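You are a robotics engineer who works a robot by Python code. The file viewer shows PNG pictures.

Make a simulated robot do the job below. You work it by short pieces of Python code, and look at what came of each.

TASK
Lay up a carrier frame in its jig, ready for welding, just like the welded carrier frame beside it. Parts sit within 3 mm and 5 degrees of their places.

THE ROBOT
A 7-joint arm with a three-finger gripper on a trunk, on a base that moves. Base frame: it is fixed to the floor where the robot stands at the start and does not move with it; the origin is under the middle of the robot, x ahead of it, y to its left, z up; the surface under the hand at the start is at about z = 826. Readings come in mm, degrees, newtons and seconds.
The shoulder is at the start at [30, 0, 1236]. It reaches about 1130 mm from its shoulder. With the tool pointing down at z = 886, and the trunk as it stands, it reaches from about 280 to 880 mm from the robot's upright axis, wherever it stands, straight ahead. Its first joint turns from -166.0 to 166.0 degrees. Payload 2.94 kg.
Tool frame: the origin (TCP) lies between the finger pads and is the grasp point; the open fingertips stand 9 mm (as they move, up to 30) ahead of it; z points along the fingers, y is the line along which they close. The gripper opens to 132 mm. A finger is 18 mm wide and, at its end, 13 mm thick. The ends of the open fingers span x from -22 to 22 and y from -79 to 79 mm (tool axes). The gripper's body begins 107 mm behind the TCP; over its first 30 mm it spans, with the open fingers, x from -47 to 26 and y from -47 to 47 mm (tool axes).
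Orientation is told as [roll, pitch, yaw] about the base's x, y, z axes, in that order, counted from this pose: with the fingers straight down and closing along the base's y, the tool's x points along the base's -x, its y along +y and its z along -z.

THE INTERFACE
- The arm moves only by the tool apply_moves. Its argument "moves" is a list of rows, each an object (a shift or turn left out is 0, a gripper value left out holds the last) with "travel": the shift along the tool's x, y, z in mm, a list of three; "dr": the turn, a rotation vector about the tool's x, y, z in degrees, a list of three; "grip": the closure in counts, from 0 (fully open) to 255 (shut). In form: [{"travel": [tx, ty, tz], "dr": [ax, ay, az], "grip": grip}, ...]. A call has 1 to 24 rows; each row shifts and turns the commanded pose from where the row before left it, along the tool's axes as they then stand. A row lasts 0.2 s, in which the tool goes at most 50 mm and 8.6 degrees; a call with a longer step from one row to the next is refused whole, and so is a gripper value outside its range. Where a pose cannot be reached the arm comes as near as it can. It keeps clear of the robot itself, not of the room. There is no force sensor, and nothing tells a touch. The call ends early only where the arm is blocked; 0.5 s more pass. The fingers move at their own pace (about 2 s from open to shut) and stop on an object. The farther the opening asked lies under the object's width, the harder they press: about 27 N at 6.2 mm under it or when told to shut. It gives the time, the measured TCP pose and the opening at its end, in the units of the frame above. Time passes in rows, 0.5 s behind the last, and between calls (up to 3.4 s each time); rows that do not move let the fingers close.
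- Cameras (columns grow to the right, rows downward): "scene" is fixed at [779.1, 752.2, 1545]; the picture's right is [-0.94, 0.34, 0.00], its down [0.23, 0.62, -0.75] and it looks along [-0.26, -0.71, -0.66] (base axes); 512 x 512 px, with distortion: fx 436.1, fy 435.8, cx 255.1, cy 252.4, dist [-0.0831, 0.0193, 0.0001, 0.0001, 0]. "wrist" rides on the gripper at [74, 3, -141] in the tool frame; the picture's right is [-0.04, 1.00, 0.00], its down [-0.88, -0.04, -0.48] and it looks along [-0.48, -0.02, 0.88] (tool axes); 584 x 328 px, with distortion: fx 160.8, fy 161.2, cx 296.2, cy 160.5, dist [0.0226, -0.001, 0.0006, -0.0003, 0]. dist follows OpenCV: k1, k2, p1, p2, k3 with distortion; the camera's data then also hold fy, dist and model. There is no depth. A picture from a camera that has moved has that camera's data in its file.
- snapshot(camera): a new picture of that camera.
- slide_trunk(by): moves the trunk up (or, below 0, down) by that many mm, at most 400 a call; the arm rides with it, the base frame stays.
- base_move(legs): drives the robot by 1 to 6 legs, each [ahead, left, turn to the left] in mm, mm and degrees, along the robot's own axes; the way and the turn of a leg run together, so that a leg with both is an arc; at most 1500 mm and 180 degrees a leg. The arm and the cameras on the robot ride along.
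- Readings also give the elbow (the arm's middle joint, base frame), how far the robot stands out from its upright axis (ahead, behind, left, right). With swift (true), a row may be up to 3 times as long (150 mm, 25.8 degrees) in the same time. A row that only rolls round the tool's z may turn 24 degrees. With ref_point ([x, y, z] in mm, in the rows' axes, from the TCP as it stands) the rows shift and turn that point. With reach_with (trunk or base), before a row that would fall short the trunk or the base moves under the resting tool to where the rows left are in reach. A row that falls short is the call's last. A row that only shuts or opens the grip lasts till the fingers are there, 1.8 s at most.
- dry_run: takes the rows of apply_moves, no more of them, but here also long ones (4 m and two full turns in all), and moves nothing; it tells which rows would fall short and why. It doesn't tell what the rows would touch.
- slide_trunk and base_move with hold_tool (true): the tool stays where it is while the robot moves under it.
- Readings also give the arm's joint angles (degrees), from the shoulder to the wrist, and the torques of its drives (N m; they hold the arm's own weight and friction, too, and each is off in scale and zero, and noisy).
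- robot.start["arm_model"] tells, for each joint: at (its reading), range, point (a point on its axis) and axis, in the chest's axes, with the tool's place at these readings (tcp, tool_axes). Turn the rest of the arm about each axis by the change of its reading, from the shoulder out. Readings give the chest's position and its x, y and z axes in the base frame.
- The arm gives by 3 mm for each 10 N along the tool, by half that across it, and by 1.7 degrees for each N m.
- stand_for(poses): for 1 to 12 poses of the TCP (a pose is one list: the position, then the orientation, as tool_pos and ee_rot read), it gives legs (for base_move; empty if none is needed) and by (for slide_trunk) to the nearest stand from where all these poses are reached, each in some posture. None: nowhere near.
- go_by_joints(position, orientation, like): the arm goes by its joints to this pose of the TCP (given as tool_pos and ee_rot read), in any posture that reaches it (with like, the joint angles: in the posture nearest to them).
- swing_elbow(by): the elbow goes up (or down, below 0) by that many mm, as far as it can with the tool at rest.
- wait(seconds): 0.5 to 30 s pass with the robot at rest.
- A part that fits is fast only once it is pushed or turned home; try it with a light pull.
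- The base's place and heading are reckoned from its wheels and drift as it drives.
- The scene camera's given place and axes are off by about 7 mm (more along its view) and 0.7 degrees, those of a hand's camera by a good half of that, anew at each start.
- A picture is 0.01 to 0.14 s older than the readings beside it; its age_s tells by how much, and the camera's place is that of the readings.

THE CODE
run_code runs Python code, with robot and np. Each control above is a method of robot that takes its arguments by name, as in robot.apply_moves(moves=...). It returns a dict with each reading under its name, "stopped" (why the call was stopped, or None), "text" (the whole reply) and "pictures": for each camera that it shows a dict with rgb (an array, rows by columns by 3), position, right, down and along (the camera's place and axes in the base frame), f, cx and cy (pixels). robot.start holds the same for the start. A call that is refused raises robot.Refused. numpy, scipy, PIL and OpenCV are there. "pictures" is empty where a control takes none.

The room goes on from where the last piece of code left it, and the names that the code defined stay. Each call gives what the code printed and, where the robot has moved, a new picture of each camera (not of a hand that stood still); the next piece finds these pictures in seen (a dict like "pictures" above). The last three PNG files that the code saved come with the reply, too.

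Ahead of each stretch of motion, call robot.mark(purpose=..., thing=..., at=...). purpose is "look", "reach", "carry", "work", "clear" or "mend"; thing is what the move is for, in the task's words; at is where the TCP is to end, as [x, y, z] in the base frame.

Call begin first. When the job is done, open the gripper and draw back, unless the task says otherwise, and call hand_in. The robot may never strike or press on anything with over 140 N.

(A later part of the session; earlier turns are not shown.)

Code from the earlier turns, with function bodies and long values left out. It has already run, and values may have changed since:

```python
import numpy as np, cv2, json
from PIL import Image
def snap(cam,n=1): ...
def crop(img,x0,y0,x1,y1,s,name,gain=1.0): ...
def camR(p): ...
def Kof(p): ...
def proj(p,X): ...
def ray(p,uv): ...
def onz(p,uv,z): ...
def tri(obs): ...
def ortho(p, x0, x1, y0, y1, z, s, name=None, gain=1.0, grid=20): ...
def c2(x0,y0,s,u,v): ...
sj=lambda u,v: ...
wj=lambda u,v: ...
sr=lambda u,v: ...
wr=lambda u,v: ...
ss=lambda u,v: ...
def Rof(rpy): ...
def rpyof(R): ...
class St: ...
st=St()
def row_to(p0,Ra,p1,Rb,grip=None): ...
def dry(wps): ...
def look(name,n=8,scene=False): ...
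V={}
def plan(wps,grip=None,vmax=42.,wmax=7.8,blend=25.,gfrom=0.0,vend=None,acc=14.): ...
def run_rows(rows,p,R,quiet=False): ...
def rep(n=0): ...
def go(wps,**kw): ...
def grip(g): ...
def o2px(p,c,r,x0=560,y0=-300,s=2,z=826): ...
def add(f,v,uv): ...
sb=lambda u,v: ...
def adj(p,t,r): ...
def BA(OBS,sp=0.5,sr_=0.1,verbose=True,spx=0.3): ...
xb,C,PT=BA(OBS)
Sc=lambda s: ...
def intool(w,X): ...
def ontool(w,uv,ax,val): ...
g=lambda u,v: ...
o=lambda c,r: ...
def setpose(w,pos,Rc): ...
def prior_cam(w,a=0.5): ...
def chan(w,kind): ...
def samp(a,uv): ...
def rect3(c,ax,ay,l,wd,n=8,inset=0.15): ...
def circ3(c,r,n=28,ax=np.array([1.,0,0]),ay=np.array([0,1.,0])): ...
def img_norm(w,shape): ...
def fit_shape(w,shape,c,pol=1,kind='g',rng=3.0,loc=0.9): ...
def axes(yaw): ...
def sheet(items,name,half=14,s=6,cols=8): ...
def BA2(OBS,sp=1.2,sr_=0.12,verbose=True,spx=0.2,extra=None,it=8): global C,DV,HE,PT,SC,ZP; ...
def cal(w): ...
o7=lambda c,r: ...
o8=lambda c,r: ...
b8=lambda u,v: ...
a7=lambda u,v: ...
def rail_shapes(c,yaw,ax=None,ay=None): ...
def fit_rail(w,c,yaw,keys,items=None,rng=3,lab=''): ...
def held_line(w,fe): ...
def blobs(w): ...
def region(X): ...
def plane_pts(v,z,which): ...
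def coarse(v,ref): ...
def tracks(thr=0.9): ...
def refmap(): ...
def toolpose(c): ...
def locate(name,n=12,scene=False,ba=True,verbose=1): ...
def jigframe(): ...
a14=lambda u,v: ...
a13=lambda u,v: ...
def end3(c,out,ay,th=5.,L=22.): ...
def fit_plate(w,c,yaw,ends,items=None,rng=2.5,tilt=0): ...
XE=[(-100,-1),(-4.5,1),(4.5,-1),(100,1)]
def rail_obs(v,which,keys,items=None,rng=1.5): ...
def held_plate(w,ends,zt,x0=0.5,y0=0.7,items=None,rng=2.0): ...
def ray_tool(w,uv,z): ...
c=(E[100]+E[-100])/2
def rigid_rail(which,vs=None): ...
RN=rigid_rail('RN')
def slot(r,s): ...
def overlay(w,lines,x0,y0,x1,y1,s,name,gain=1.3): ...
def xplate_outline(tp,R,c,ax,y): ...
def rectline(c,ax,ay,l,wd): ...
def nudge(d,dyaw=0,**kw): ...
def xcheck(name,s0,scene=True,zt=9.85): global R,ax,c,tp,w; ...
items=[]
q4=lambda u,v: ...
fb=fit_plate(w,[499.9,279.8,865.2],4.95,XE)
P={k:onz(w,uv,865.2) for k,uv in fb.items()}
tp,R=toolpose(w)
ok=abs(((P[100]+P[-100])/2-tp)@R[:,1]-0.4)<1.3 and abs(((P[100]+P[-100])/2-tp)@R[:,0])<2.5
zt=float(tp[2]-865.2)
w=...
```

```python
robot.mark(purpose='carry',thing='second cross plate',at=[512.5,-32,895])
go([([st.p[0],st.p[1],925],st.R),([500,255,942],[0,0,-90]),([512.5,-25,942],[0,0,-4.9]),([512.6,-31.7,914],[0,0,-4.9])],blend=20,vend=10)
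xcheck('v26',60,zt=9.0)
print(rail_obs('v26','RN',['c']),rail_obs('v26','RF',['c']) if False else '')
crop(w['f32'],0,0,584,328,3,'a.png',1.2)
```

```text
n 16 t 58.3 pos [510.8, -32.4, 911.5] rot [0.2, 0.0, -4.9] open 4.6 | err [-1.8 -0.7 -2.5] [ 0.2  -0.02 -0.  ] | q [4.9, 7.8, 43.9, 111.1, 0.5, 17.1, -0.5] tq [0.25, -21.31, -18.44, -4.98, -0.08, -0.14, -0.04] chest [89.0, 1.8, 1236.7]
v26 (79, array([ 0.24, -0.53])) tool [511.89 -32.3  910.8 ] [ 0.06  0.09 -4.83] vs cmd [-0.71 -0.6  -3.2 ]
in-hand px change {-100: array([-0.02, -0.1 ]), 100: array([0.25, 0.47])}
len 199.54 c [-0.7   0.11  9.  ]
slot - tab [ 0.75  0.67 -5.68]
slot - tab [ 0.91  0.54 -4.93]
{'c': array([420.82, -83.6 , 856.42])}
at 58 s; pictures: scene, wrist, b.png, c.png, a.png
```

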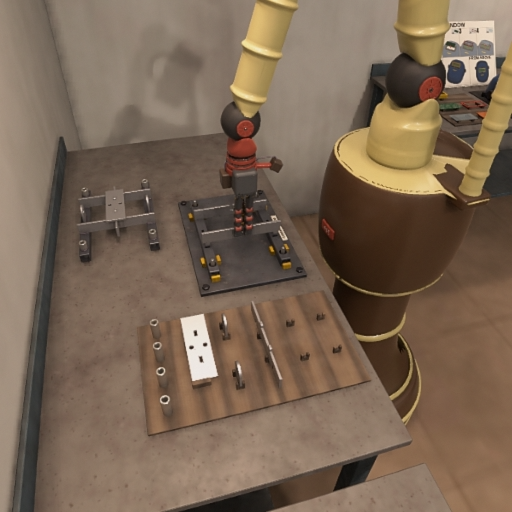

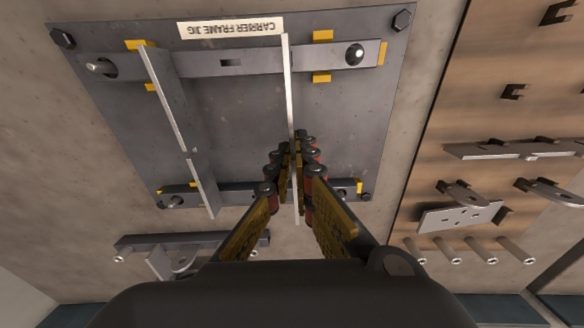

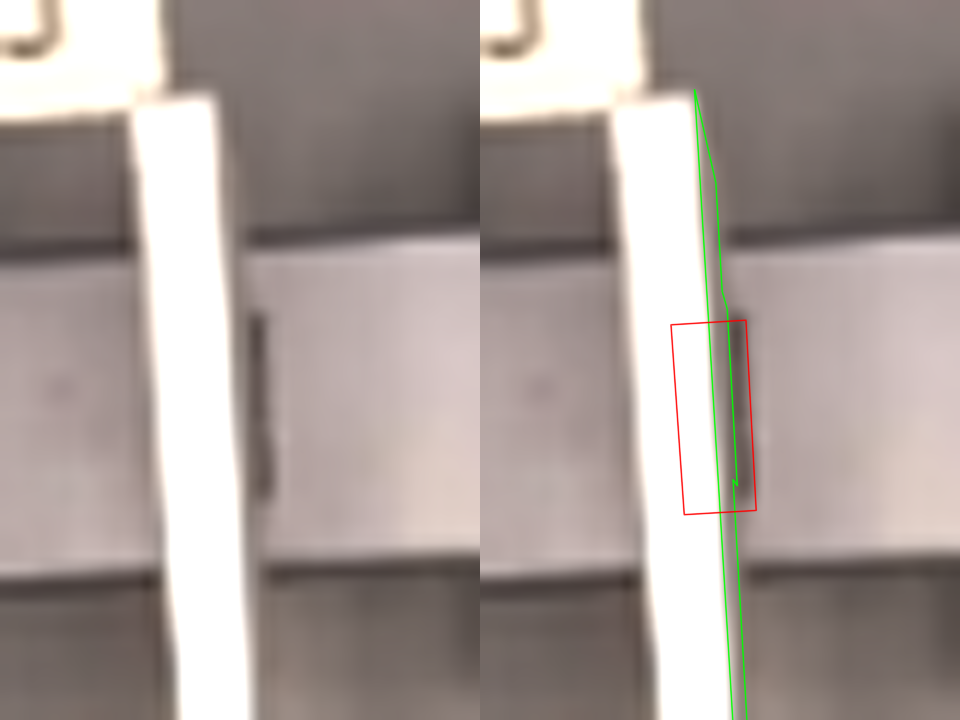

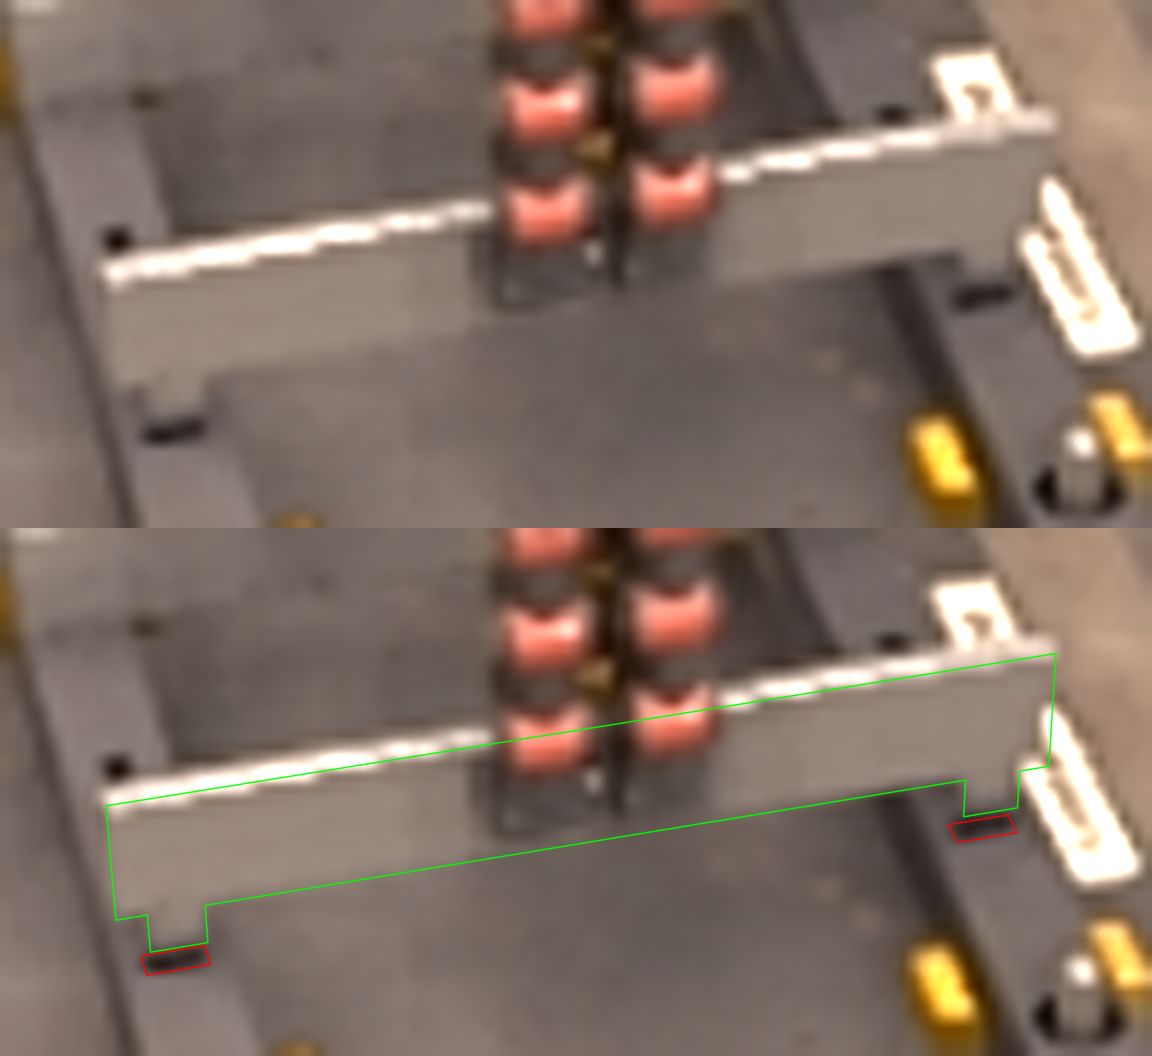

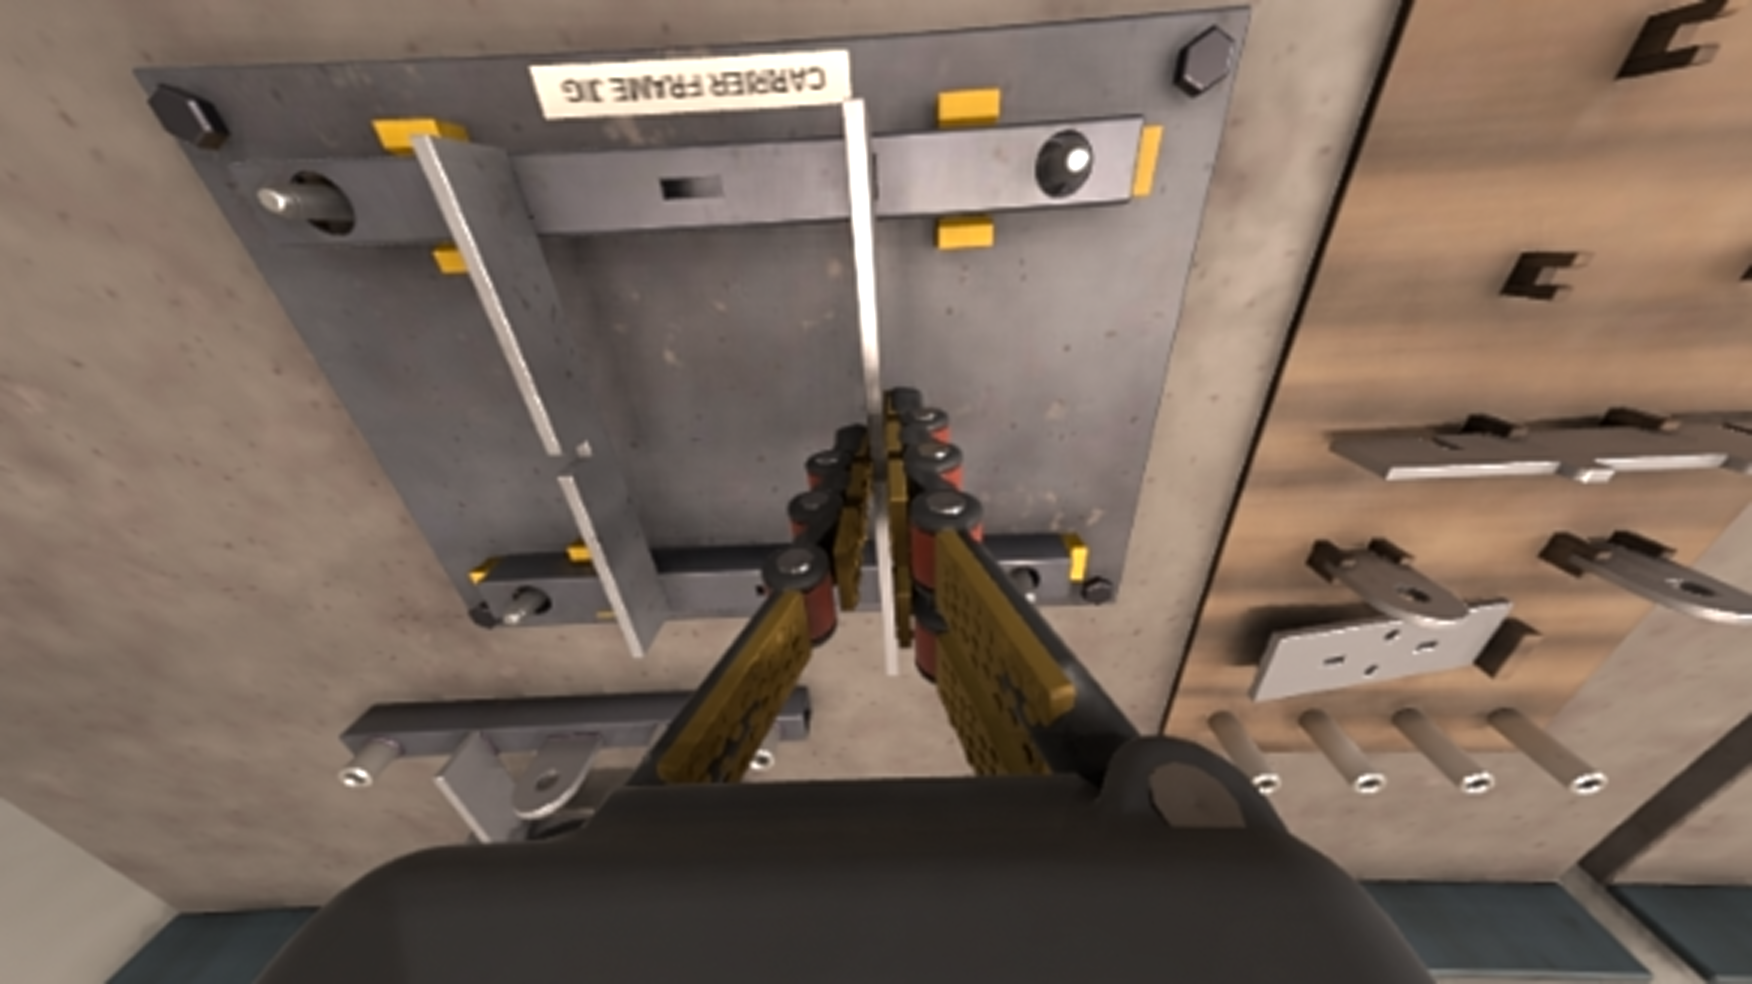

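```python
nudge([0.4,0.55,-4.0],0,acc=2,vend=2,vmax=3,wmax=1)
RN[0]-=0.35
xcheck('v27',60,zt=9.0)
```

```text
n 3 t 59.1 pos [513.3, -31.9, 908.6] rot [0.2, 0.0, -4.9] open 4.6 | err [ 0.3 -0.8 -1.4] [ 0.2  -0.02 -0.  ] | q [4.8, 8.2, 44.1, 110.7, 0.5, 16.9, -0.4] tq [0.3, -20.69, -19.2, -5.71, 0.01, 0.04, -0.04] chest [88.8, 1.7, 1236.7]
v27 (123, array([-1.58, -0.69])) tool [511.82 -31.61 908.47] [ 0.06  0.08 -4.9 ] vs cmd [-1.18 -0.46 -1.53]
in-hand px change {-100: array([ 0.  , -0.09]), 100: array([0.24, 0.45])}
len 199.62 c [-0.56  0.18  9.  ]
slot - tab [ 0.58 -0.2  -3.34]
slot - tab [ 1.11 -0.13 -2.61]
at 59 s; pictures: scene, wrist, b.png, c.png
```

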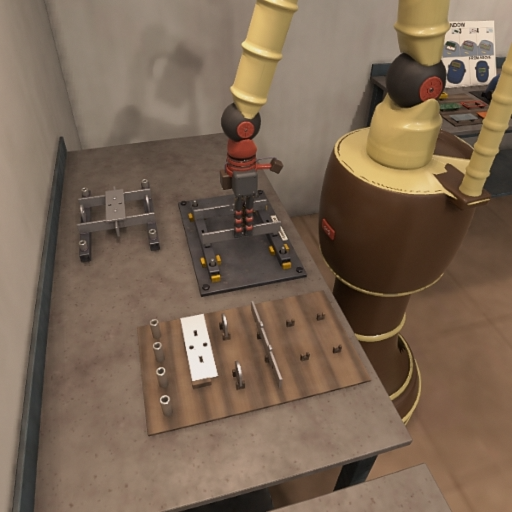

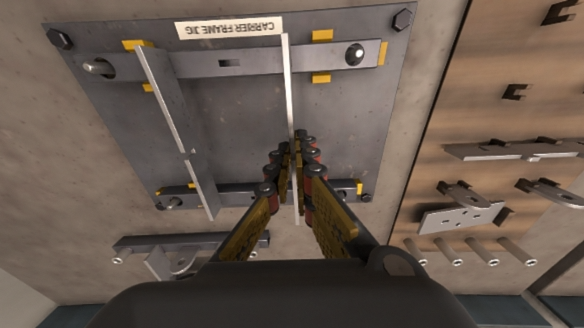

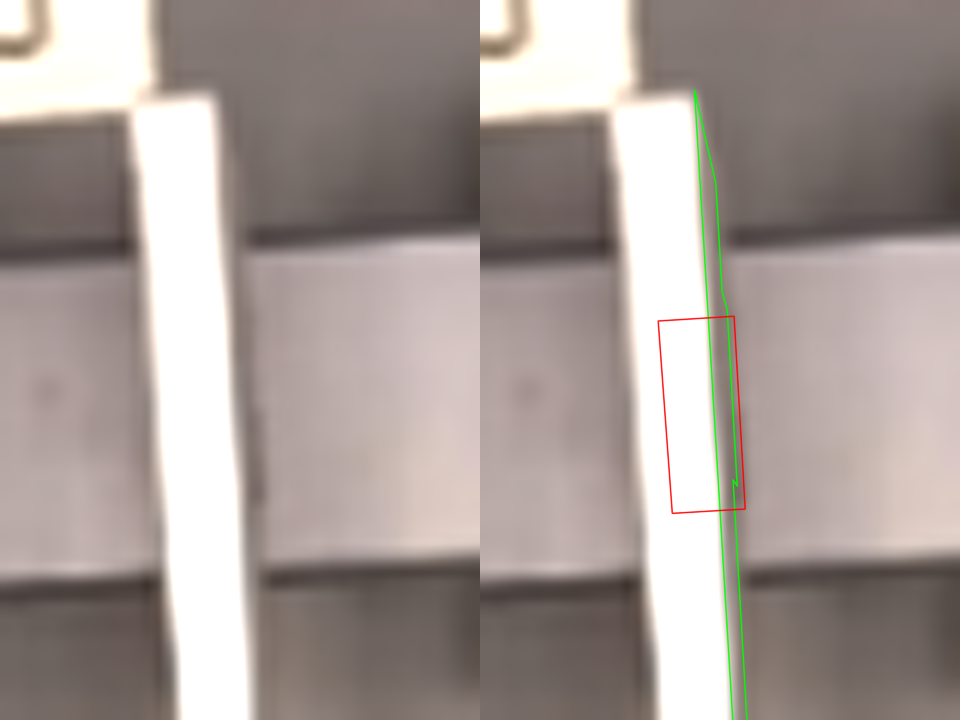

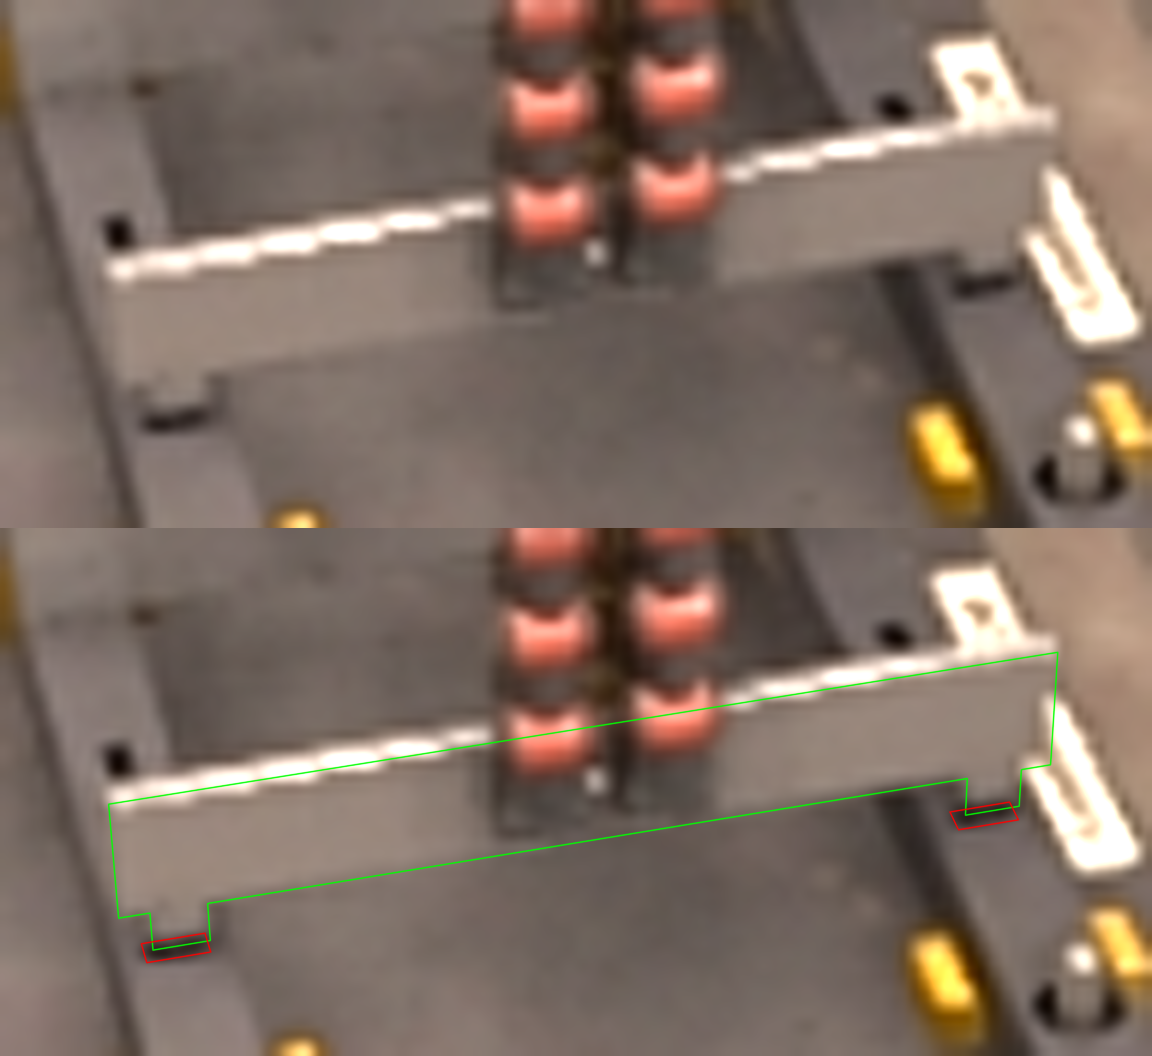

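```python
go([(st.p+[0.7,-0.25,-1.0],st.R),(st.p+[0.7,-0.25,-6.5],st.R)],acc=2,vend=2,vmax=2.5,wmax=1,blend=.5)
xcheck('v28',60,zt=9.0)
```

```text
n 4 t 60.3 pos [513.2, -32.7, 901.1] rot [0.2, 0.0, -4.9] open 4.6 | err [-0.5 -1.3 -2.4] [ 0.2  -0.02 -0.  ] | q [4.9, 9.2, 44.5, 110.1, 0.6, 16.1, -0.5] tq [0.76, -21.58, -18.71, -5.23, -0.04, -0.11, -0.06] chest [88.8, 1.7, 1236.7]
v28 (127, array([-0.69,  0.24])) tool [513.4  -31.82 901.48] [ 0.07  0.04 -4.9 ] vs cmd [-0.3  -0.42 -2.02]
in-hand px change {-100: array([ 0.05, -0.09]), 100: array([0.23, 0.34])}
len 199.69 c [-0.52  0.28  9.  ]
slot - tab [-0.99 -0.08  3.71]
slot - tab [-0.46 -0.05  4.32]
at 60 s; pictures: scene, wrist, b.png, c.png
```

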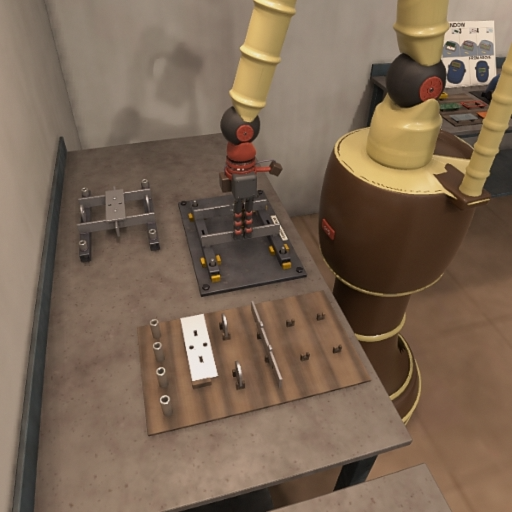

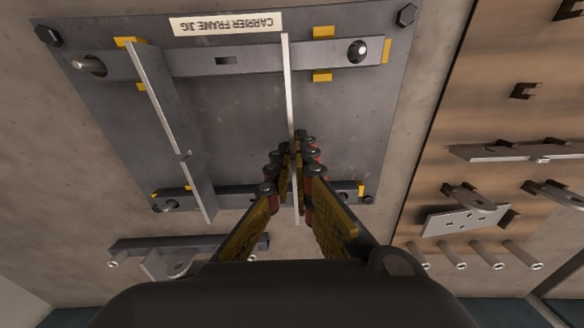

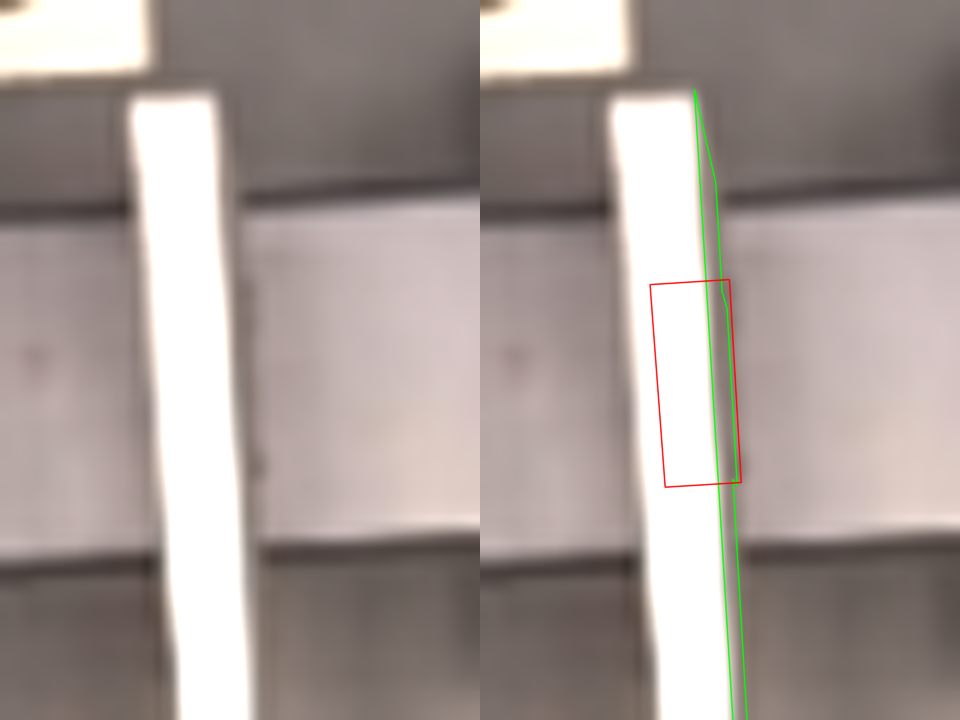

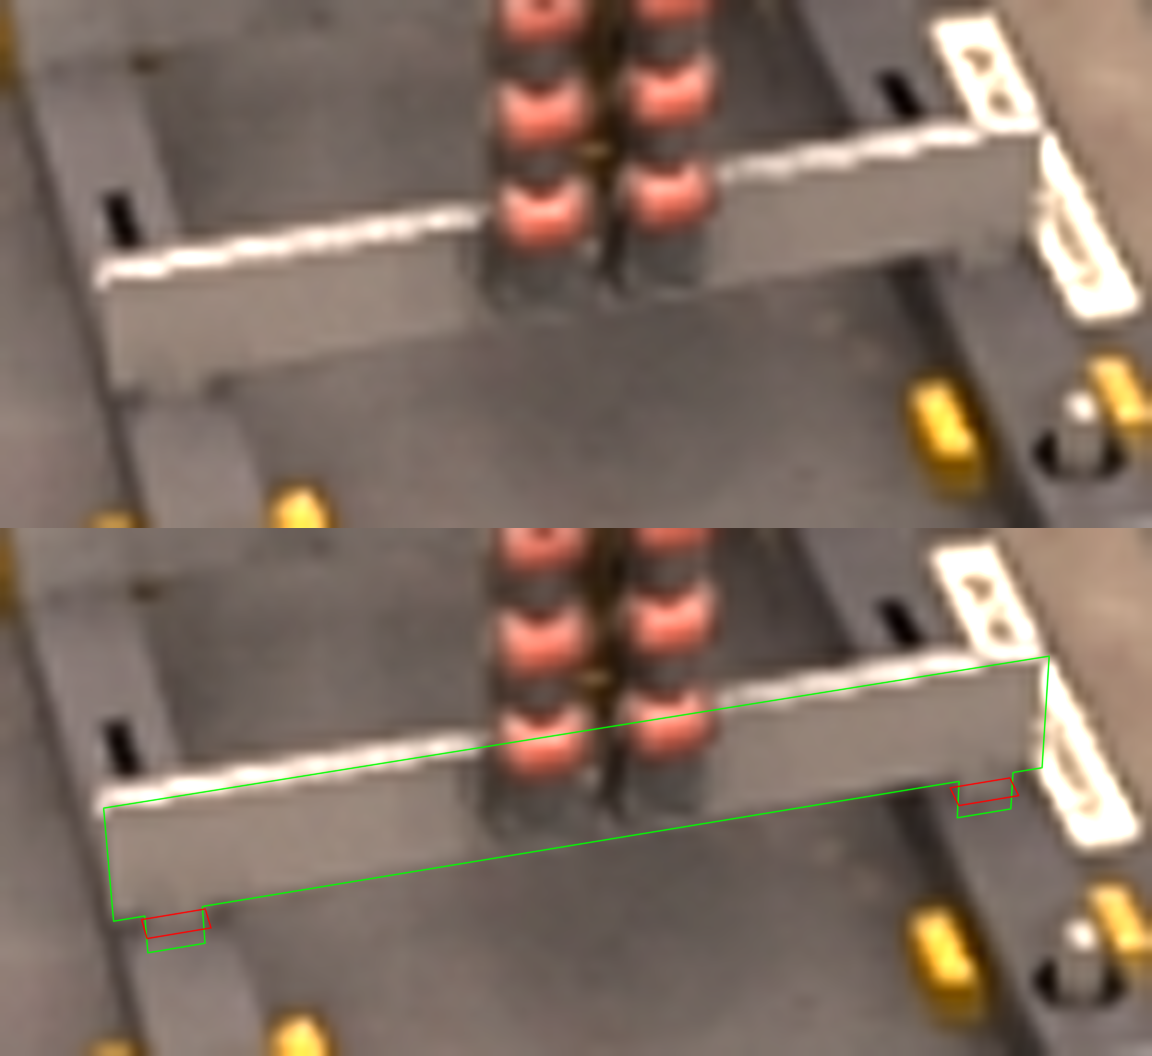

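```python
nudge([-0.5,0,-8.7],0,acc=3,vend=2,vmax=4,wmax=1)
xcheck('v29',60,zt=9.0)
print('plate top z',(tp+R@c)[2], (tp+R@c).round(2))
# first cross plate as it stands
items=[]
for v in ('v26','v29'):
    fx=fit_plate(C[v],[503.3,-151,885.8],94.9,XE,items); print(v,{k:onz(C[v],uv,885.8).round(2) for k,uv in fx.items()})
sheet(items,'a.png')
```

```text
n 3 t 61.2 pos [511.4, -32.7, 894.2] rot [0.2, -0.1, -4.9] open 4.6 | err [-1.8 -1.3 -0.6] [ 0.19 -0.12  0.  ] | q [4.8, 9.8, 45.0, 109.8, 0.5, 15.3, -0.4] tq [0.27, -18.49, -16.46, -4.3, -0.07, 0.28, 0.05] chest [88.5, 1.8, 1236.8]
v29 (125, array([ 0.48, -0.32])) tool [512.56 -31.84 894.71] [ 0.08 -0.04 -4.89] vs cmd [-0.64 -0.44 -0.09]
in-hand px change {-100: array([0.15, 0.06]), 100: array([0.39, 0.34])}
len 199.95 c [-0.69  0.36  9.  ]
slot - tab [-0.41 -0.11 10.61]
slot - tab [ 0.12 -0.11 10.95]
plate top z 885.7147575915311 [513.29 -31.53 885.71]
v26 {-100: array([ 403.95, -142.63,  885.8 ]), -4.5: array([ 498.04, -150.59,  885.8 ]), 4.5: array([ 507.24, -151.39,  885.8 ]), 100: array([ 602.01, -159.4 ,  885.8 ])}
v29 {-100: array([ 403.72, -142.71,  885.8 ]), -4.5: array([ 497.85, -150.64,  885.8 ]), 4.5: array([ 507.22, -151.46,  885.8 ]), 100: array([ 602.74, -159.5 ,  885.8 ])}
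at 61 s; pictures: scene, wrist, b.png, c.png, a.png
```

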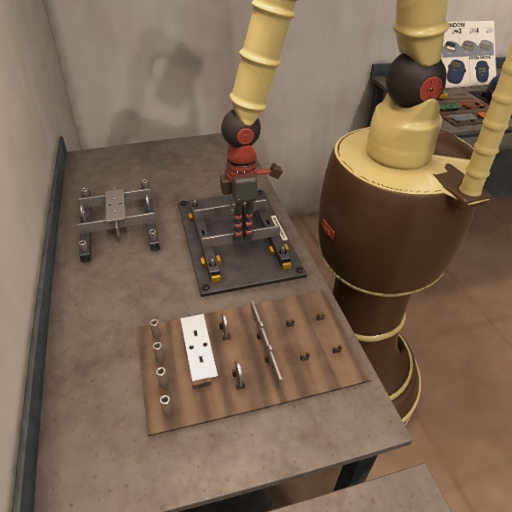

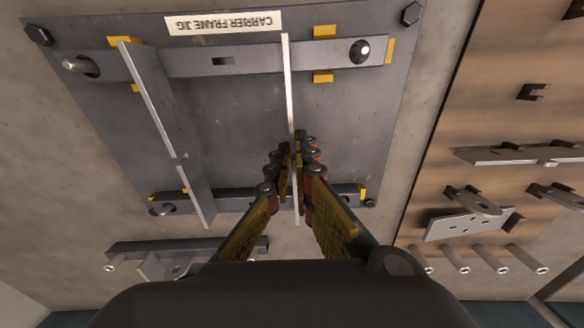

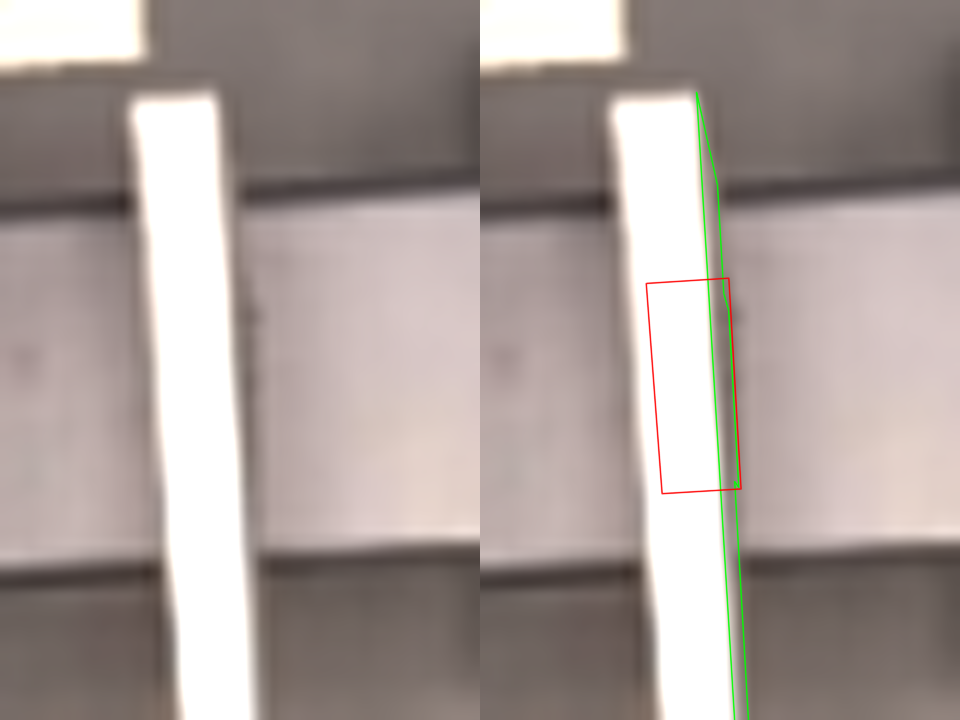

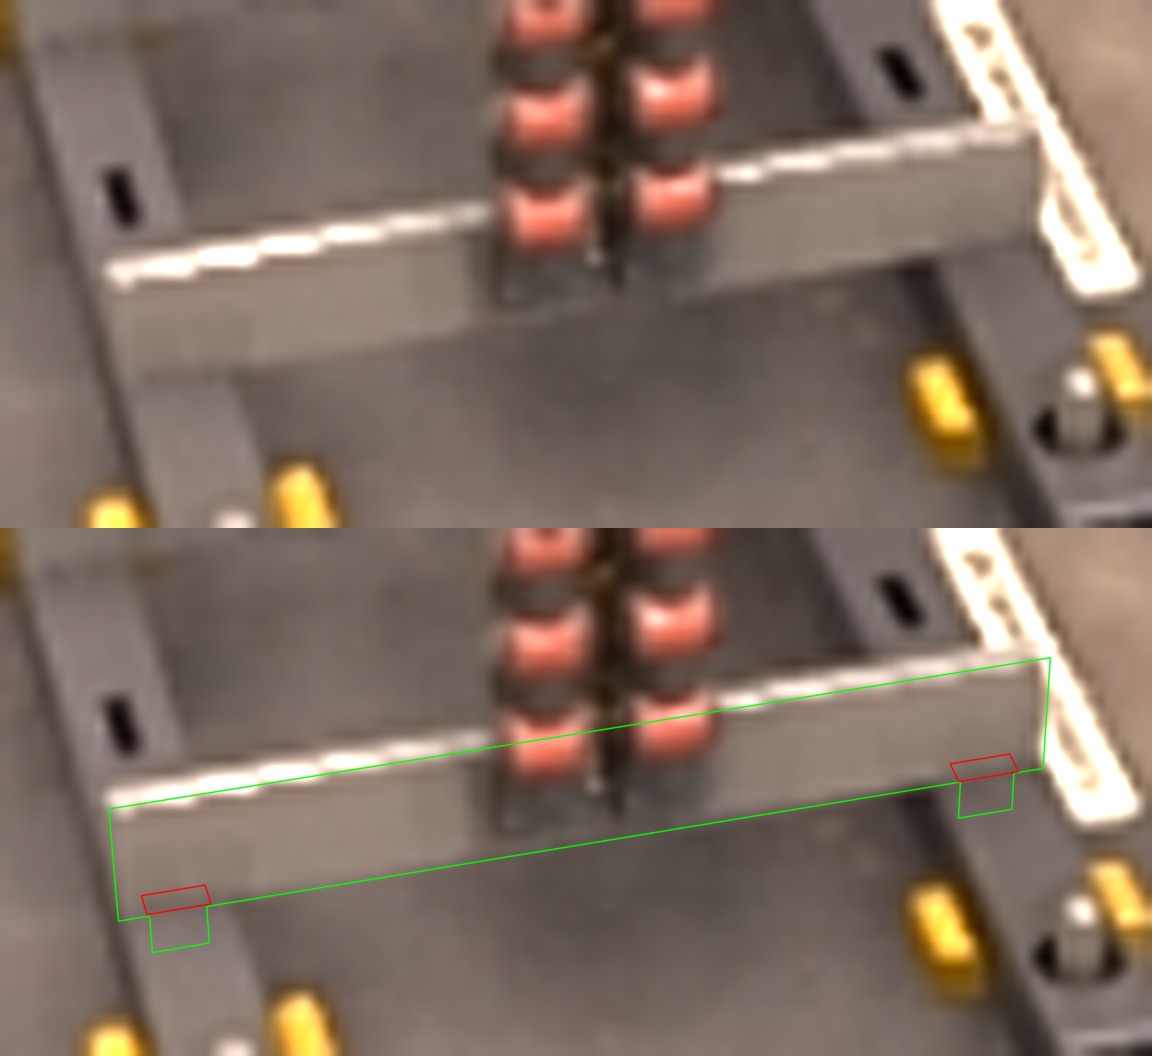

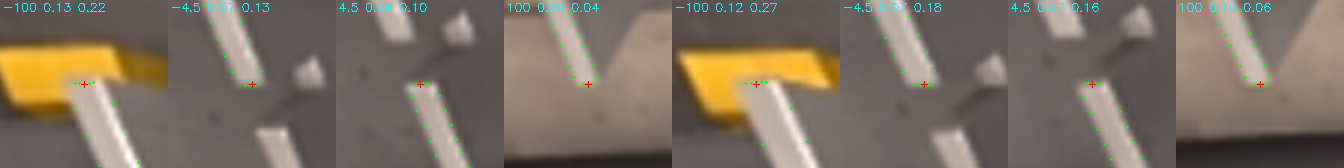

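```python
SE=[(-100,-1),(100,1)]
ob={}
for v in ('v16','v17','v23','v24','v26','v29','w0'):
    fx=fit_plate(C[v],[568.8,274,865],4.9,SE,rng=2)
    for k,uv in fx.items():
        if (v,k) in (('v23',-100),('v26',100),('v29',100)): continue
        ob.setdefault(k,[]).append((C[v],uv))
for k in ob: X,e=tri(ob[k]); print(k,X.round(2),e); ob[k]=X
cs=(ob[100]+ob[-100])/2; d=ob[100]-ob[-100]; ys=np.degrees(np.arctan2(d[0],d[1])); print(cs,ys)
assert np.abs(cs-[568.8,274,865]).max()<3
robot.mark(purpose='clear',thing='second cross plate',at=[513,-32,945])
grip(197)
robot.mark(purpose='reach',thing='spine plate',at=[cs[0],cs[1],875])
go([([st.p[0],st.p[1],945],st.R),([cs[0]-3,cs[1]-14,945],[0,0,-94.9]),([cs[0]-.3,cs[1]-.2,920],[0,0,-90-ys-.1])],blend=25)
w=locate('v30',scene=True,verbose=False)
items=[]
fb=fit_plate(w,cs,ys,SE,items); P={k:onz(w,uv,cs[2]) for k,uv in fb.items()}; tp,R=toolpose(w)
for k in P: print(k,P[k].round(2),((P[k]-tp)@R).round(2))
sheet(items,'a.png'); crop(w['f32'],250,0,584,270,4,'b.png',1.3)
```

```text
-100 [561.05 175.02 864.6 ] [array([ 0.1, -0.7]), array([ 0.3, -0.7]), array([-1. ,  1.4]), array([-0.2,  0.2]), array([-0.4,  0.2]), array([0. , 0.1])]
100 [577.15 373.21 865.97] [array([-0.2, -0.3]), array([ 1. , -0.1]), array([-0.5,  0.1]), array([0. , 0.1]), array([-0.1,  0.1])]
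[569.09800766 274.1127981  865.28459672] 4.644601757005631
n 1 t 62.2 pos [511.5, -31.7, 892.3] rot [0.1, 0.0, -4.9] open 30.1 | err [-1.7 -0.3 -2.5] [ 0.1  -0.01 -0.  ] | q [4.8, 10.1, 45.1, 109.7, 0.3, 15.0, -0.2] tq [1.0, -20.57, -17.7, -4.78, 0.01, -0.03, -0.05] chest [88.6, 1.7, 1236.7]
n 16 t 65.9 pos [569.4, 273.8, 919.5] rot [0.1, -0.2, -95.0] open 30.1 | err [ 0.6 -0.1 -0.5] [-0.21 -0.08 -0.26] | q [-31.2, 20.2, 37.1, 93.7, -0.3, 28.7, 126.4] tq [1.34, -27.35, -20.46, -6.96, 0.15, -0.1, -0.06] chest [90.7, 3.6, 1235.9]
v30 (13, array([0.51, 0.12])) tool [569.59 274.75 919.15] [ 4.000e-02 -1.900e-01 -9.492e+01] vs cmd [ 0.79  0.84 -0.85]
-100 [560.61 174.41 865.28] [-100.56   -0.38   54.2 ]
100 [577.77 373.38 865.28] [99.14 -0.35 53.55]
at 66 s; pictures: scene, wrist, a.png, b.png
```

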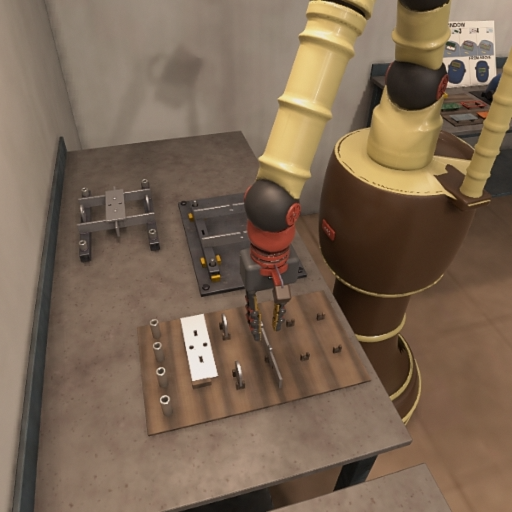

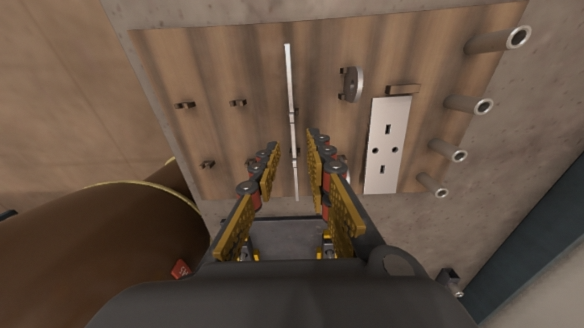

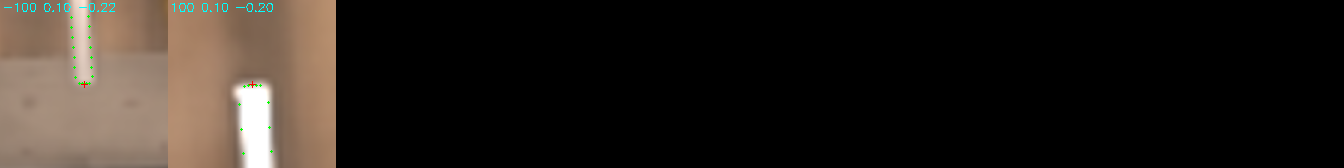

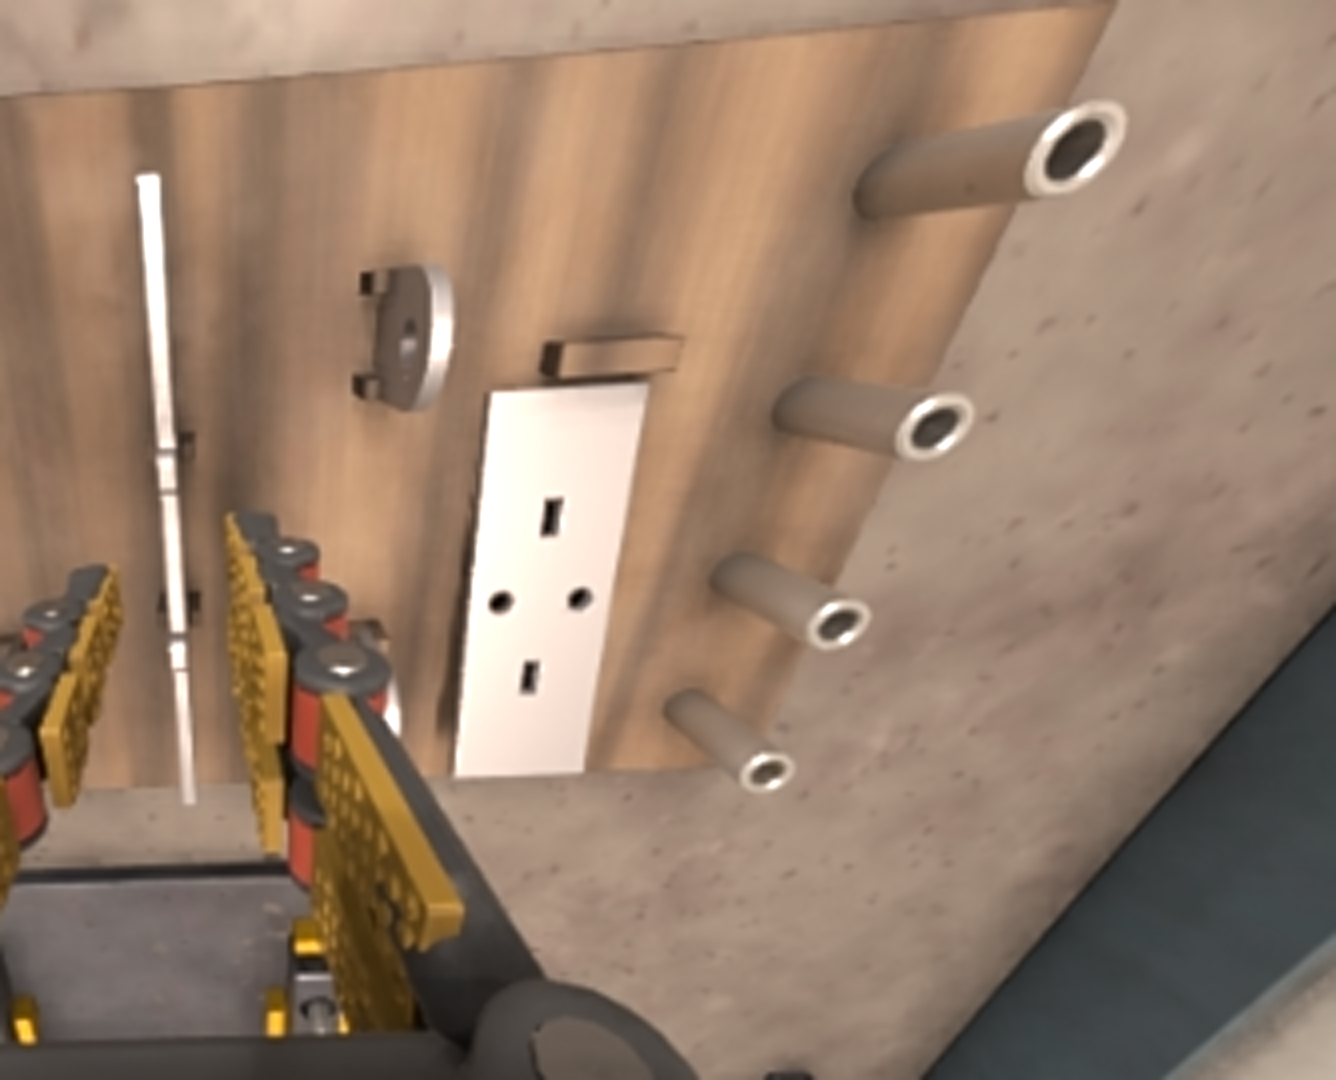

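```python
for f,(c_,r_) in dict(tps1=(529,677),tps2=(552,517),tph1=(500,602),tph2=(580,598),sl1=(767,771),sl2=(838,624),sl3=(934,426),sl4=(1075,148),tpc1=(455,776),tpc2=(584,772),tpc3=(491,392),tpc4=(649,382)).items(): add(f,'v30',q4(c_,r_))
nudge([-0.4,-0.7,-43],-0.05,vend=7,acc=12)
w=locate('v31',verbose=False)
fb=fit_plate(w,[569.2,273.9,865.2],4.93,SE); P={k:onz(w,uv,865.2) for k,uv in fb.items()}; tp,R=toolpose(w)
for k in P: print(k,P[k].round(2),((P[k]-tp)@R).round(2))
ok=abs(((P[100]+P[-100])/2-tp)@R[:,1]-0.35)<1.3 and abs(((P[100]+P[-100])/2-tp)@R[:,0])<2.0
zt=float(tp[2]-865.2); print(ok,zt)
if ok:
    grip(255)
    w=look('v32'); C['v32']=cal(w); V['v32']['skip']=True; w=C['v32']
    fh=held_plate(w,[(-100,-1),(100,1)],zt); print({k:(fh[k]-fb[k]).round(2) for k in fh})
# the spine's outline from the side, for its notches
def plane_view(w,o,a,b,la,lb,s,gain=1.3):
    A,B=np.meshgrid(np.arange(la[0],la[1],1/s),np.arange(lb[0],lb[1],1/s)); uv=proj(w,o+A[...,None]*a+B[...,None]*b).astype(np.float32)
    im=np.clip(cv2.remap(w['f32'].astype(np.float32),uv[...,0],uv[...,1],cv2.INTER_CUBIC)*gain,0,255).astype(np.uint8)
    for x in range(int(np.ceil(la[0]/10)*10),int(la[1]),10):
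        for y in range(int(np.ceil(lb[0]/10)*10),int(lb[1]),10): cv2.circle(im,(int((x-la[0])*s),int((y-lb[0])*s)),1,(0,255,255) if x and y else (255,0,0),-1)
    return im
a_,b_=axes(4.93); o=np.array([569.2,273.9,865.2]); dn=np.array([0,0,-1.])
Image.fromarray(np.vstack([plane_view(C['v17'],o-2.5*b_,a_,dn,(-110,110),(-15,45),6),plane_view(C['v3'],o+2.5*b_,a_,dn,(-110,110),(-15,45),6),plane_view(C['v16'],o-2.5*b_,a_,dn,(-110,110),(-15,45),6)])).save('a.png')
```

```text
n 4 t 67.0 pos [568.7, 272.5, 873.3] rot [0.1, -0.2, -94.9] open 30.1 | err [ 0.3 -0.7 -3.7] [-0.21 -0.08 -0.11] | q [-31.0, 24.4, 39.0, 91.6, -0.2, 24.6, 126.1] tq [0.53, -28.06, -20.63, -7.02, -0.02, -0.13, -0.02] chest [90.6, 3.5, 1235.9]
v31 (19, array([-0.17, -0.24])) tool [568.25 272.46 874.89] [ 4.000e-02 -1.200e-01 -9.487e+01] vs cmd [-0.15 -0.75 -2.11]
-100 [560.51 173.64 865.2 ] [-99.1    0.66   9.89]
100 [577.94 373.49 865.2 ] [101.51   1.08   9.48]
True 9.688912972497974
n 1 t 68.2 pos [568.6, 272.8, 873.5] rot [0.1, -0.2, -94.9] open 4.8 | err [ 0.2 -0.4 -3.5] [-0.21 -0.08 -0.11] | q [-31.1, 24.4, 39.0, 91.6, -0.3, 24.7, 126.3] tq [0.0, -27.88, -20.13, -6.08, -0.06, -0.03, 0.04] chest [90.7, 3.5, 1235.9]
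{-100: array([-0.56,  0.17]), 100: array([-1.25,  0.57])}
at 68 s; pictures: scene, wrist, a.png
```

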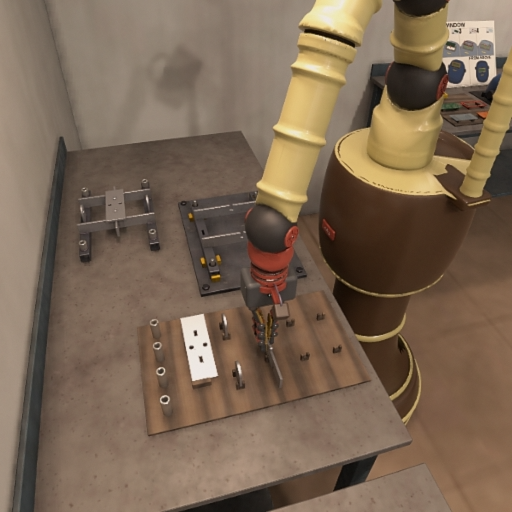

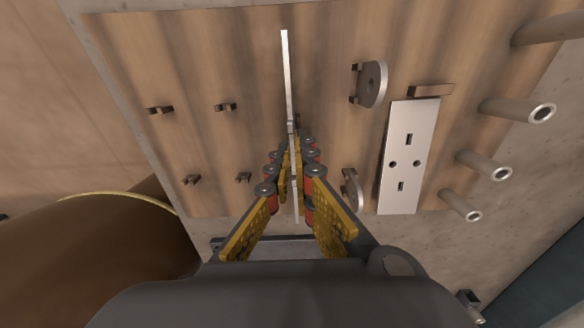

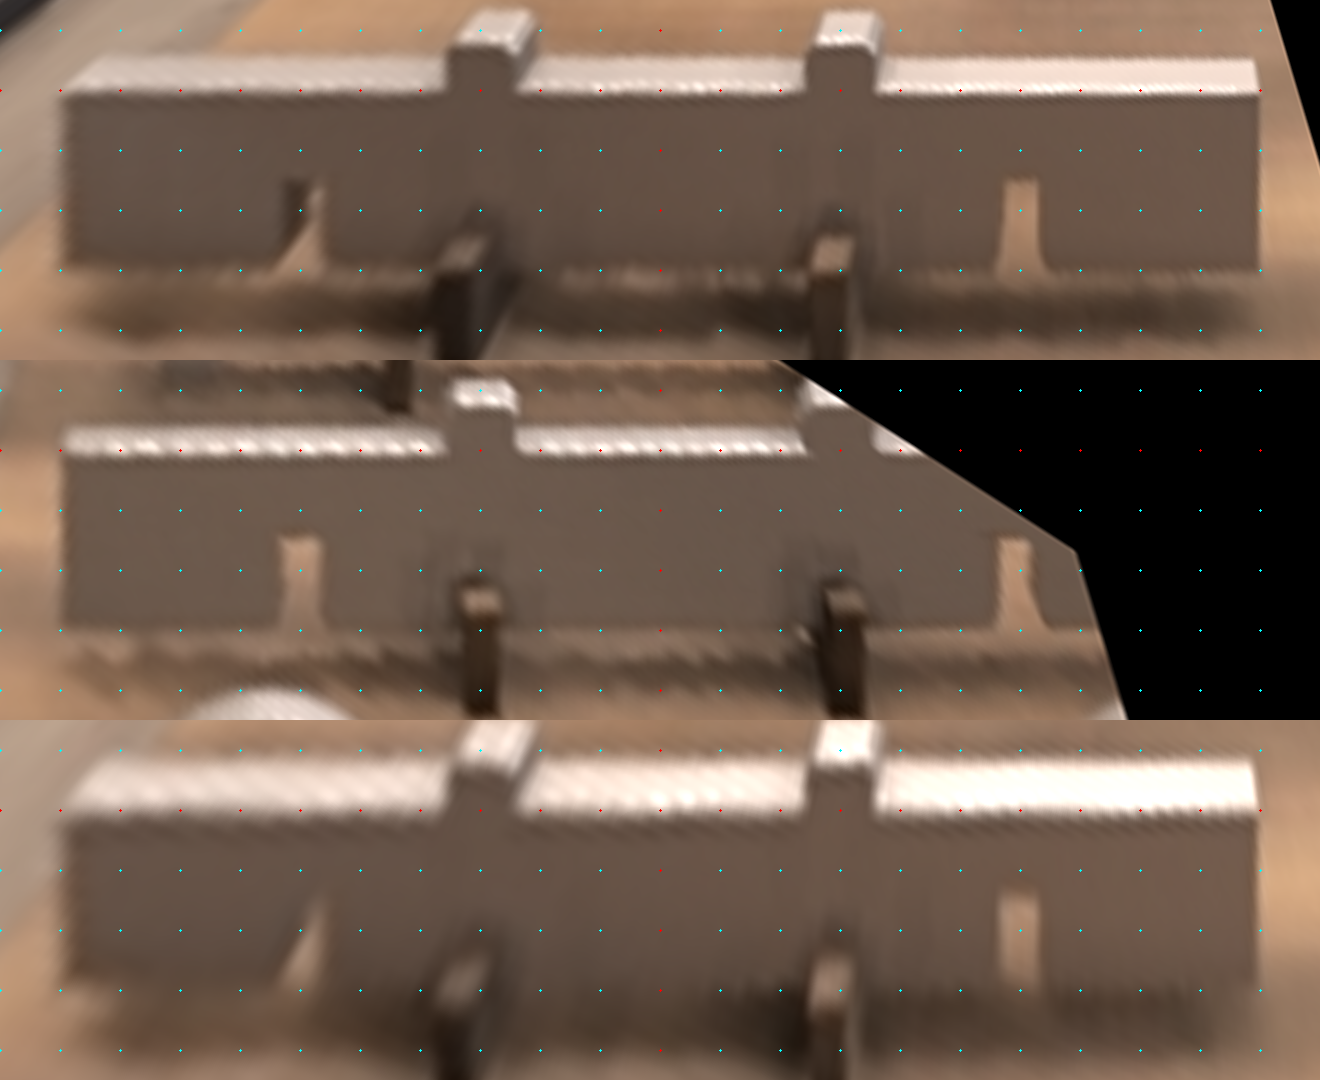

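```python
robot.mark(purpose='carry',thing='spine plate',at=[507.6,-92.2,895.5])
go([([st.p[0],st.p[1],925],st.R),([563,245,955],st.R),([508,-85,955],[0,0,-95.05]),([507.8,-92,934],[0,0,-95.05])],blend=20,vend=10)
w=locate('v33',scene=True,verbose=False)
items=[]
fh2=held_plate(w,[(-100,-1),(100,1)],zt,x0=.9,items=items); print('in-hand px change',{k:(fh2[k]-fh[k]).round(2) for k in fh})
crop(w['f32'],0,0,584,328,3,'a.png',1.2)
for nm,cc in (('X1',[502.9,-151,885.8]),('X2',[513.3,-31.5,885.8])):
    fx=fit_plate(w,cc,94.9,XE,items); print(nm,{k:onz(w,uv,885.8).round(2) for k,uv in fx.items()})
sheet(items,'b.png')
```

```text
n 14 t 71.5 pos [506.9, -91.9, 931.0] rot [0.0, -0.2, -94.9] open 4.8 | err [-0.9  0.1 -3. ] [-0.2   0.02  0.15] | q [13.3, 5.7, 42.9, 111.3, -0.1, 19.9, 81.8] tq [0.17, -21.26, -19.15, -6.1, -0.08, -0.18, 0.03] chest [89.3, 0.3, 1234.8]
v33 (110, array([1.86, 0.04])) tool [507.6  -91.39 931.5 ] [ 1.000e-02 -1.100e-01 -9.488e+01] vs cmd [-0.2   0.61 -2.5 ]
in-hand px change {-100: array([ 0.04, -0.09]), 100: array([0.06, 0.03])}
X1 {-100: array([ 402.82, -142.39,  885.8 ]), -4.5: array([ 496.3 , -150.52,  885.8 ]), 4.5: array([ 505.17, -145.76,  885.8 ]), 100: array([ 601.92, -159.23,  885.8 ])}
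X2 {-100: array([413.71, -22.83, 885.8 ]), -4.5: array([507.49, -31.05, 885.8 ]), 4.5: array([517.67, -31.87, 885.8 ]), 100: array([612.59, -40.11, 885.8 ])}
at 71 s; pictures: scene, wrist, a.png, b.png
```

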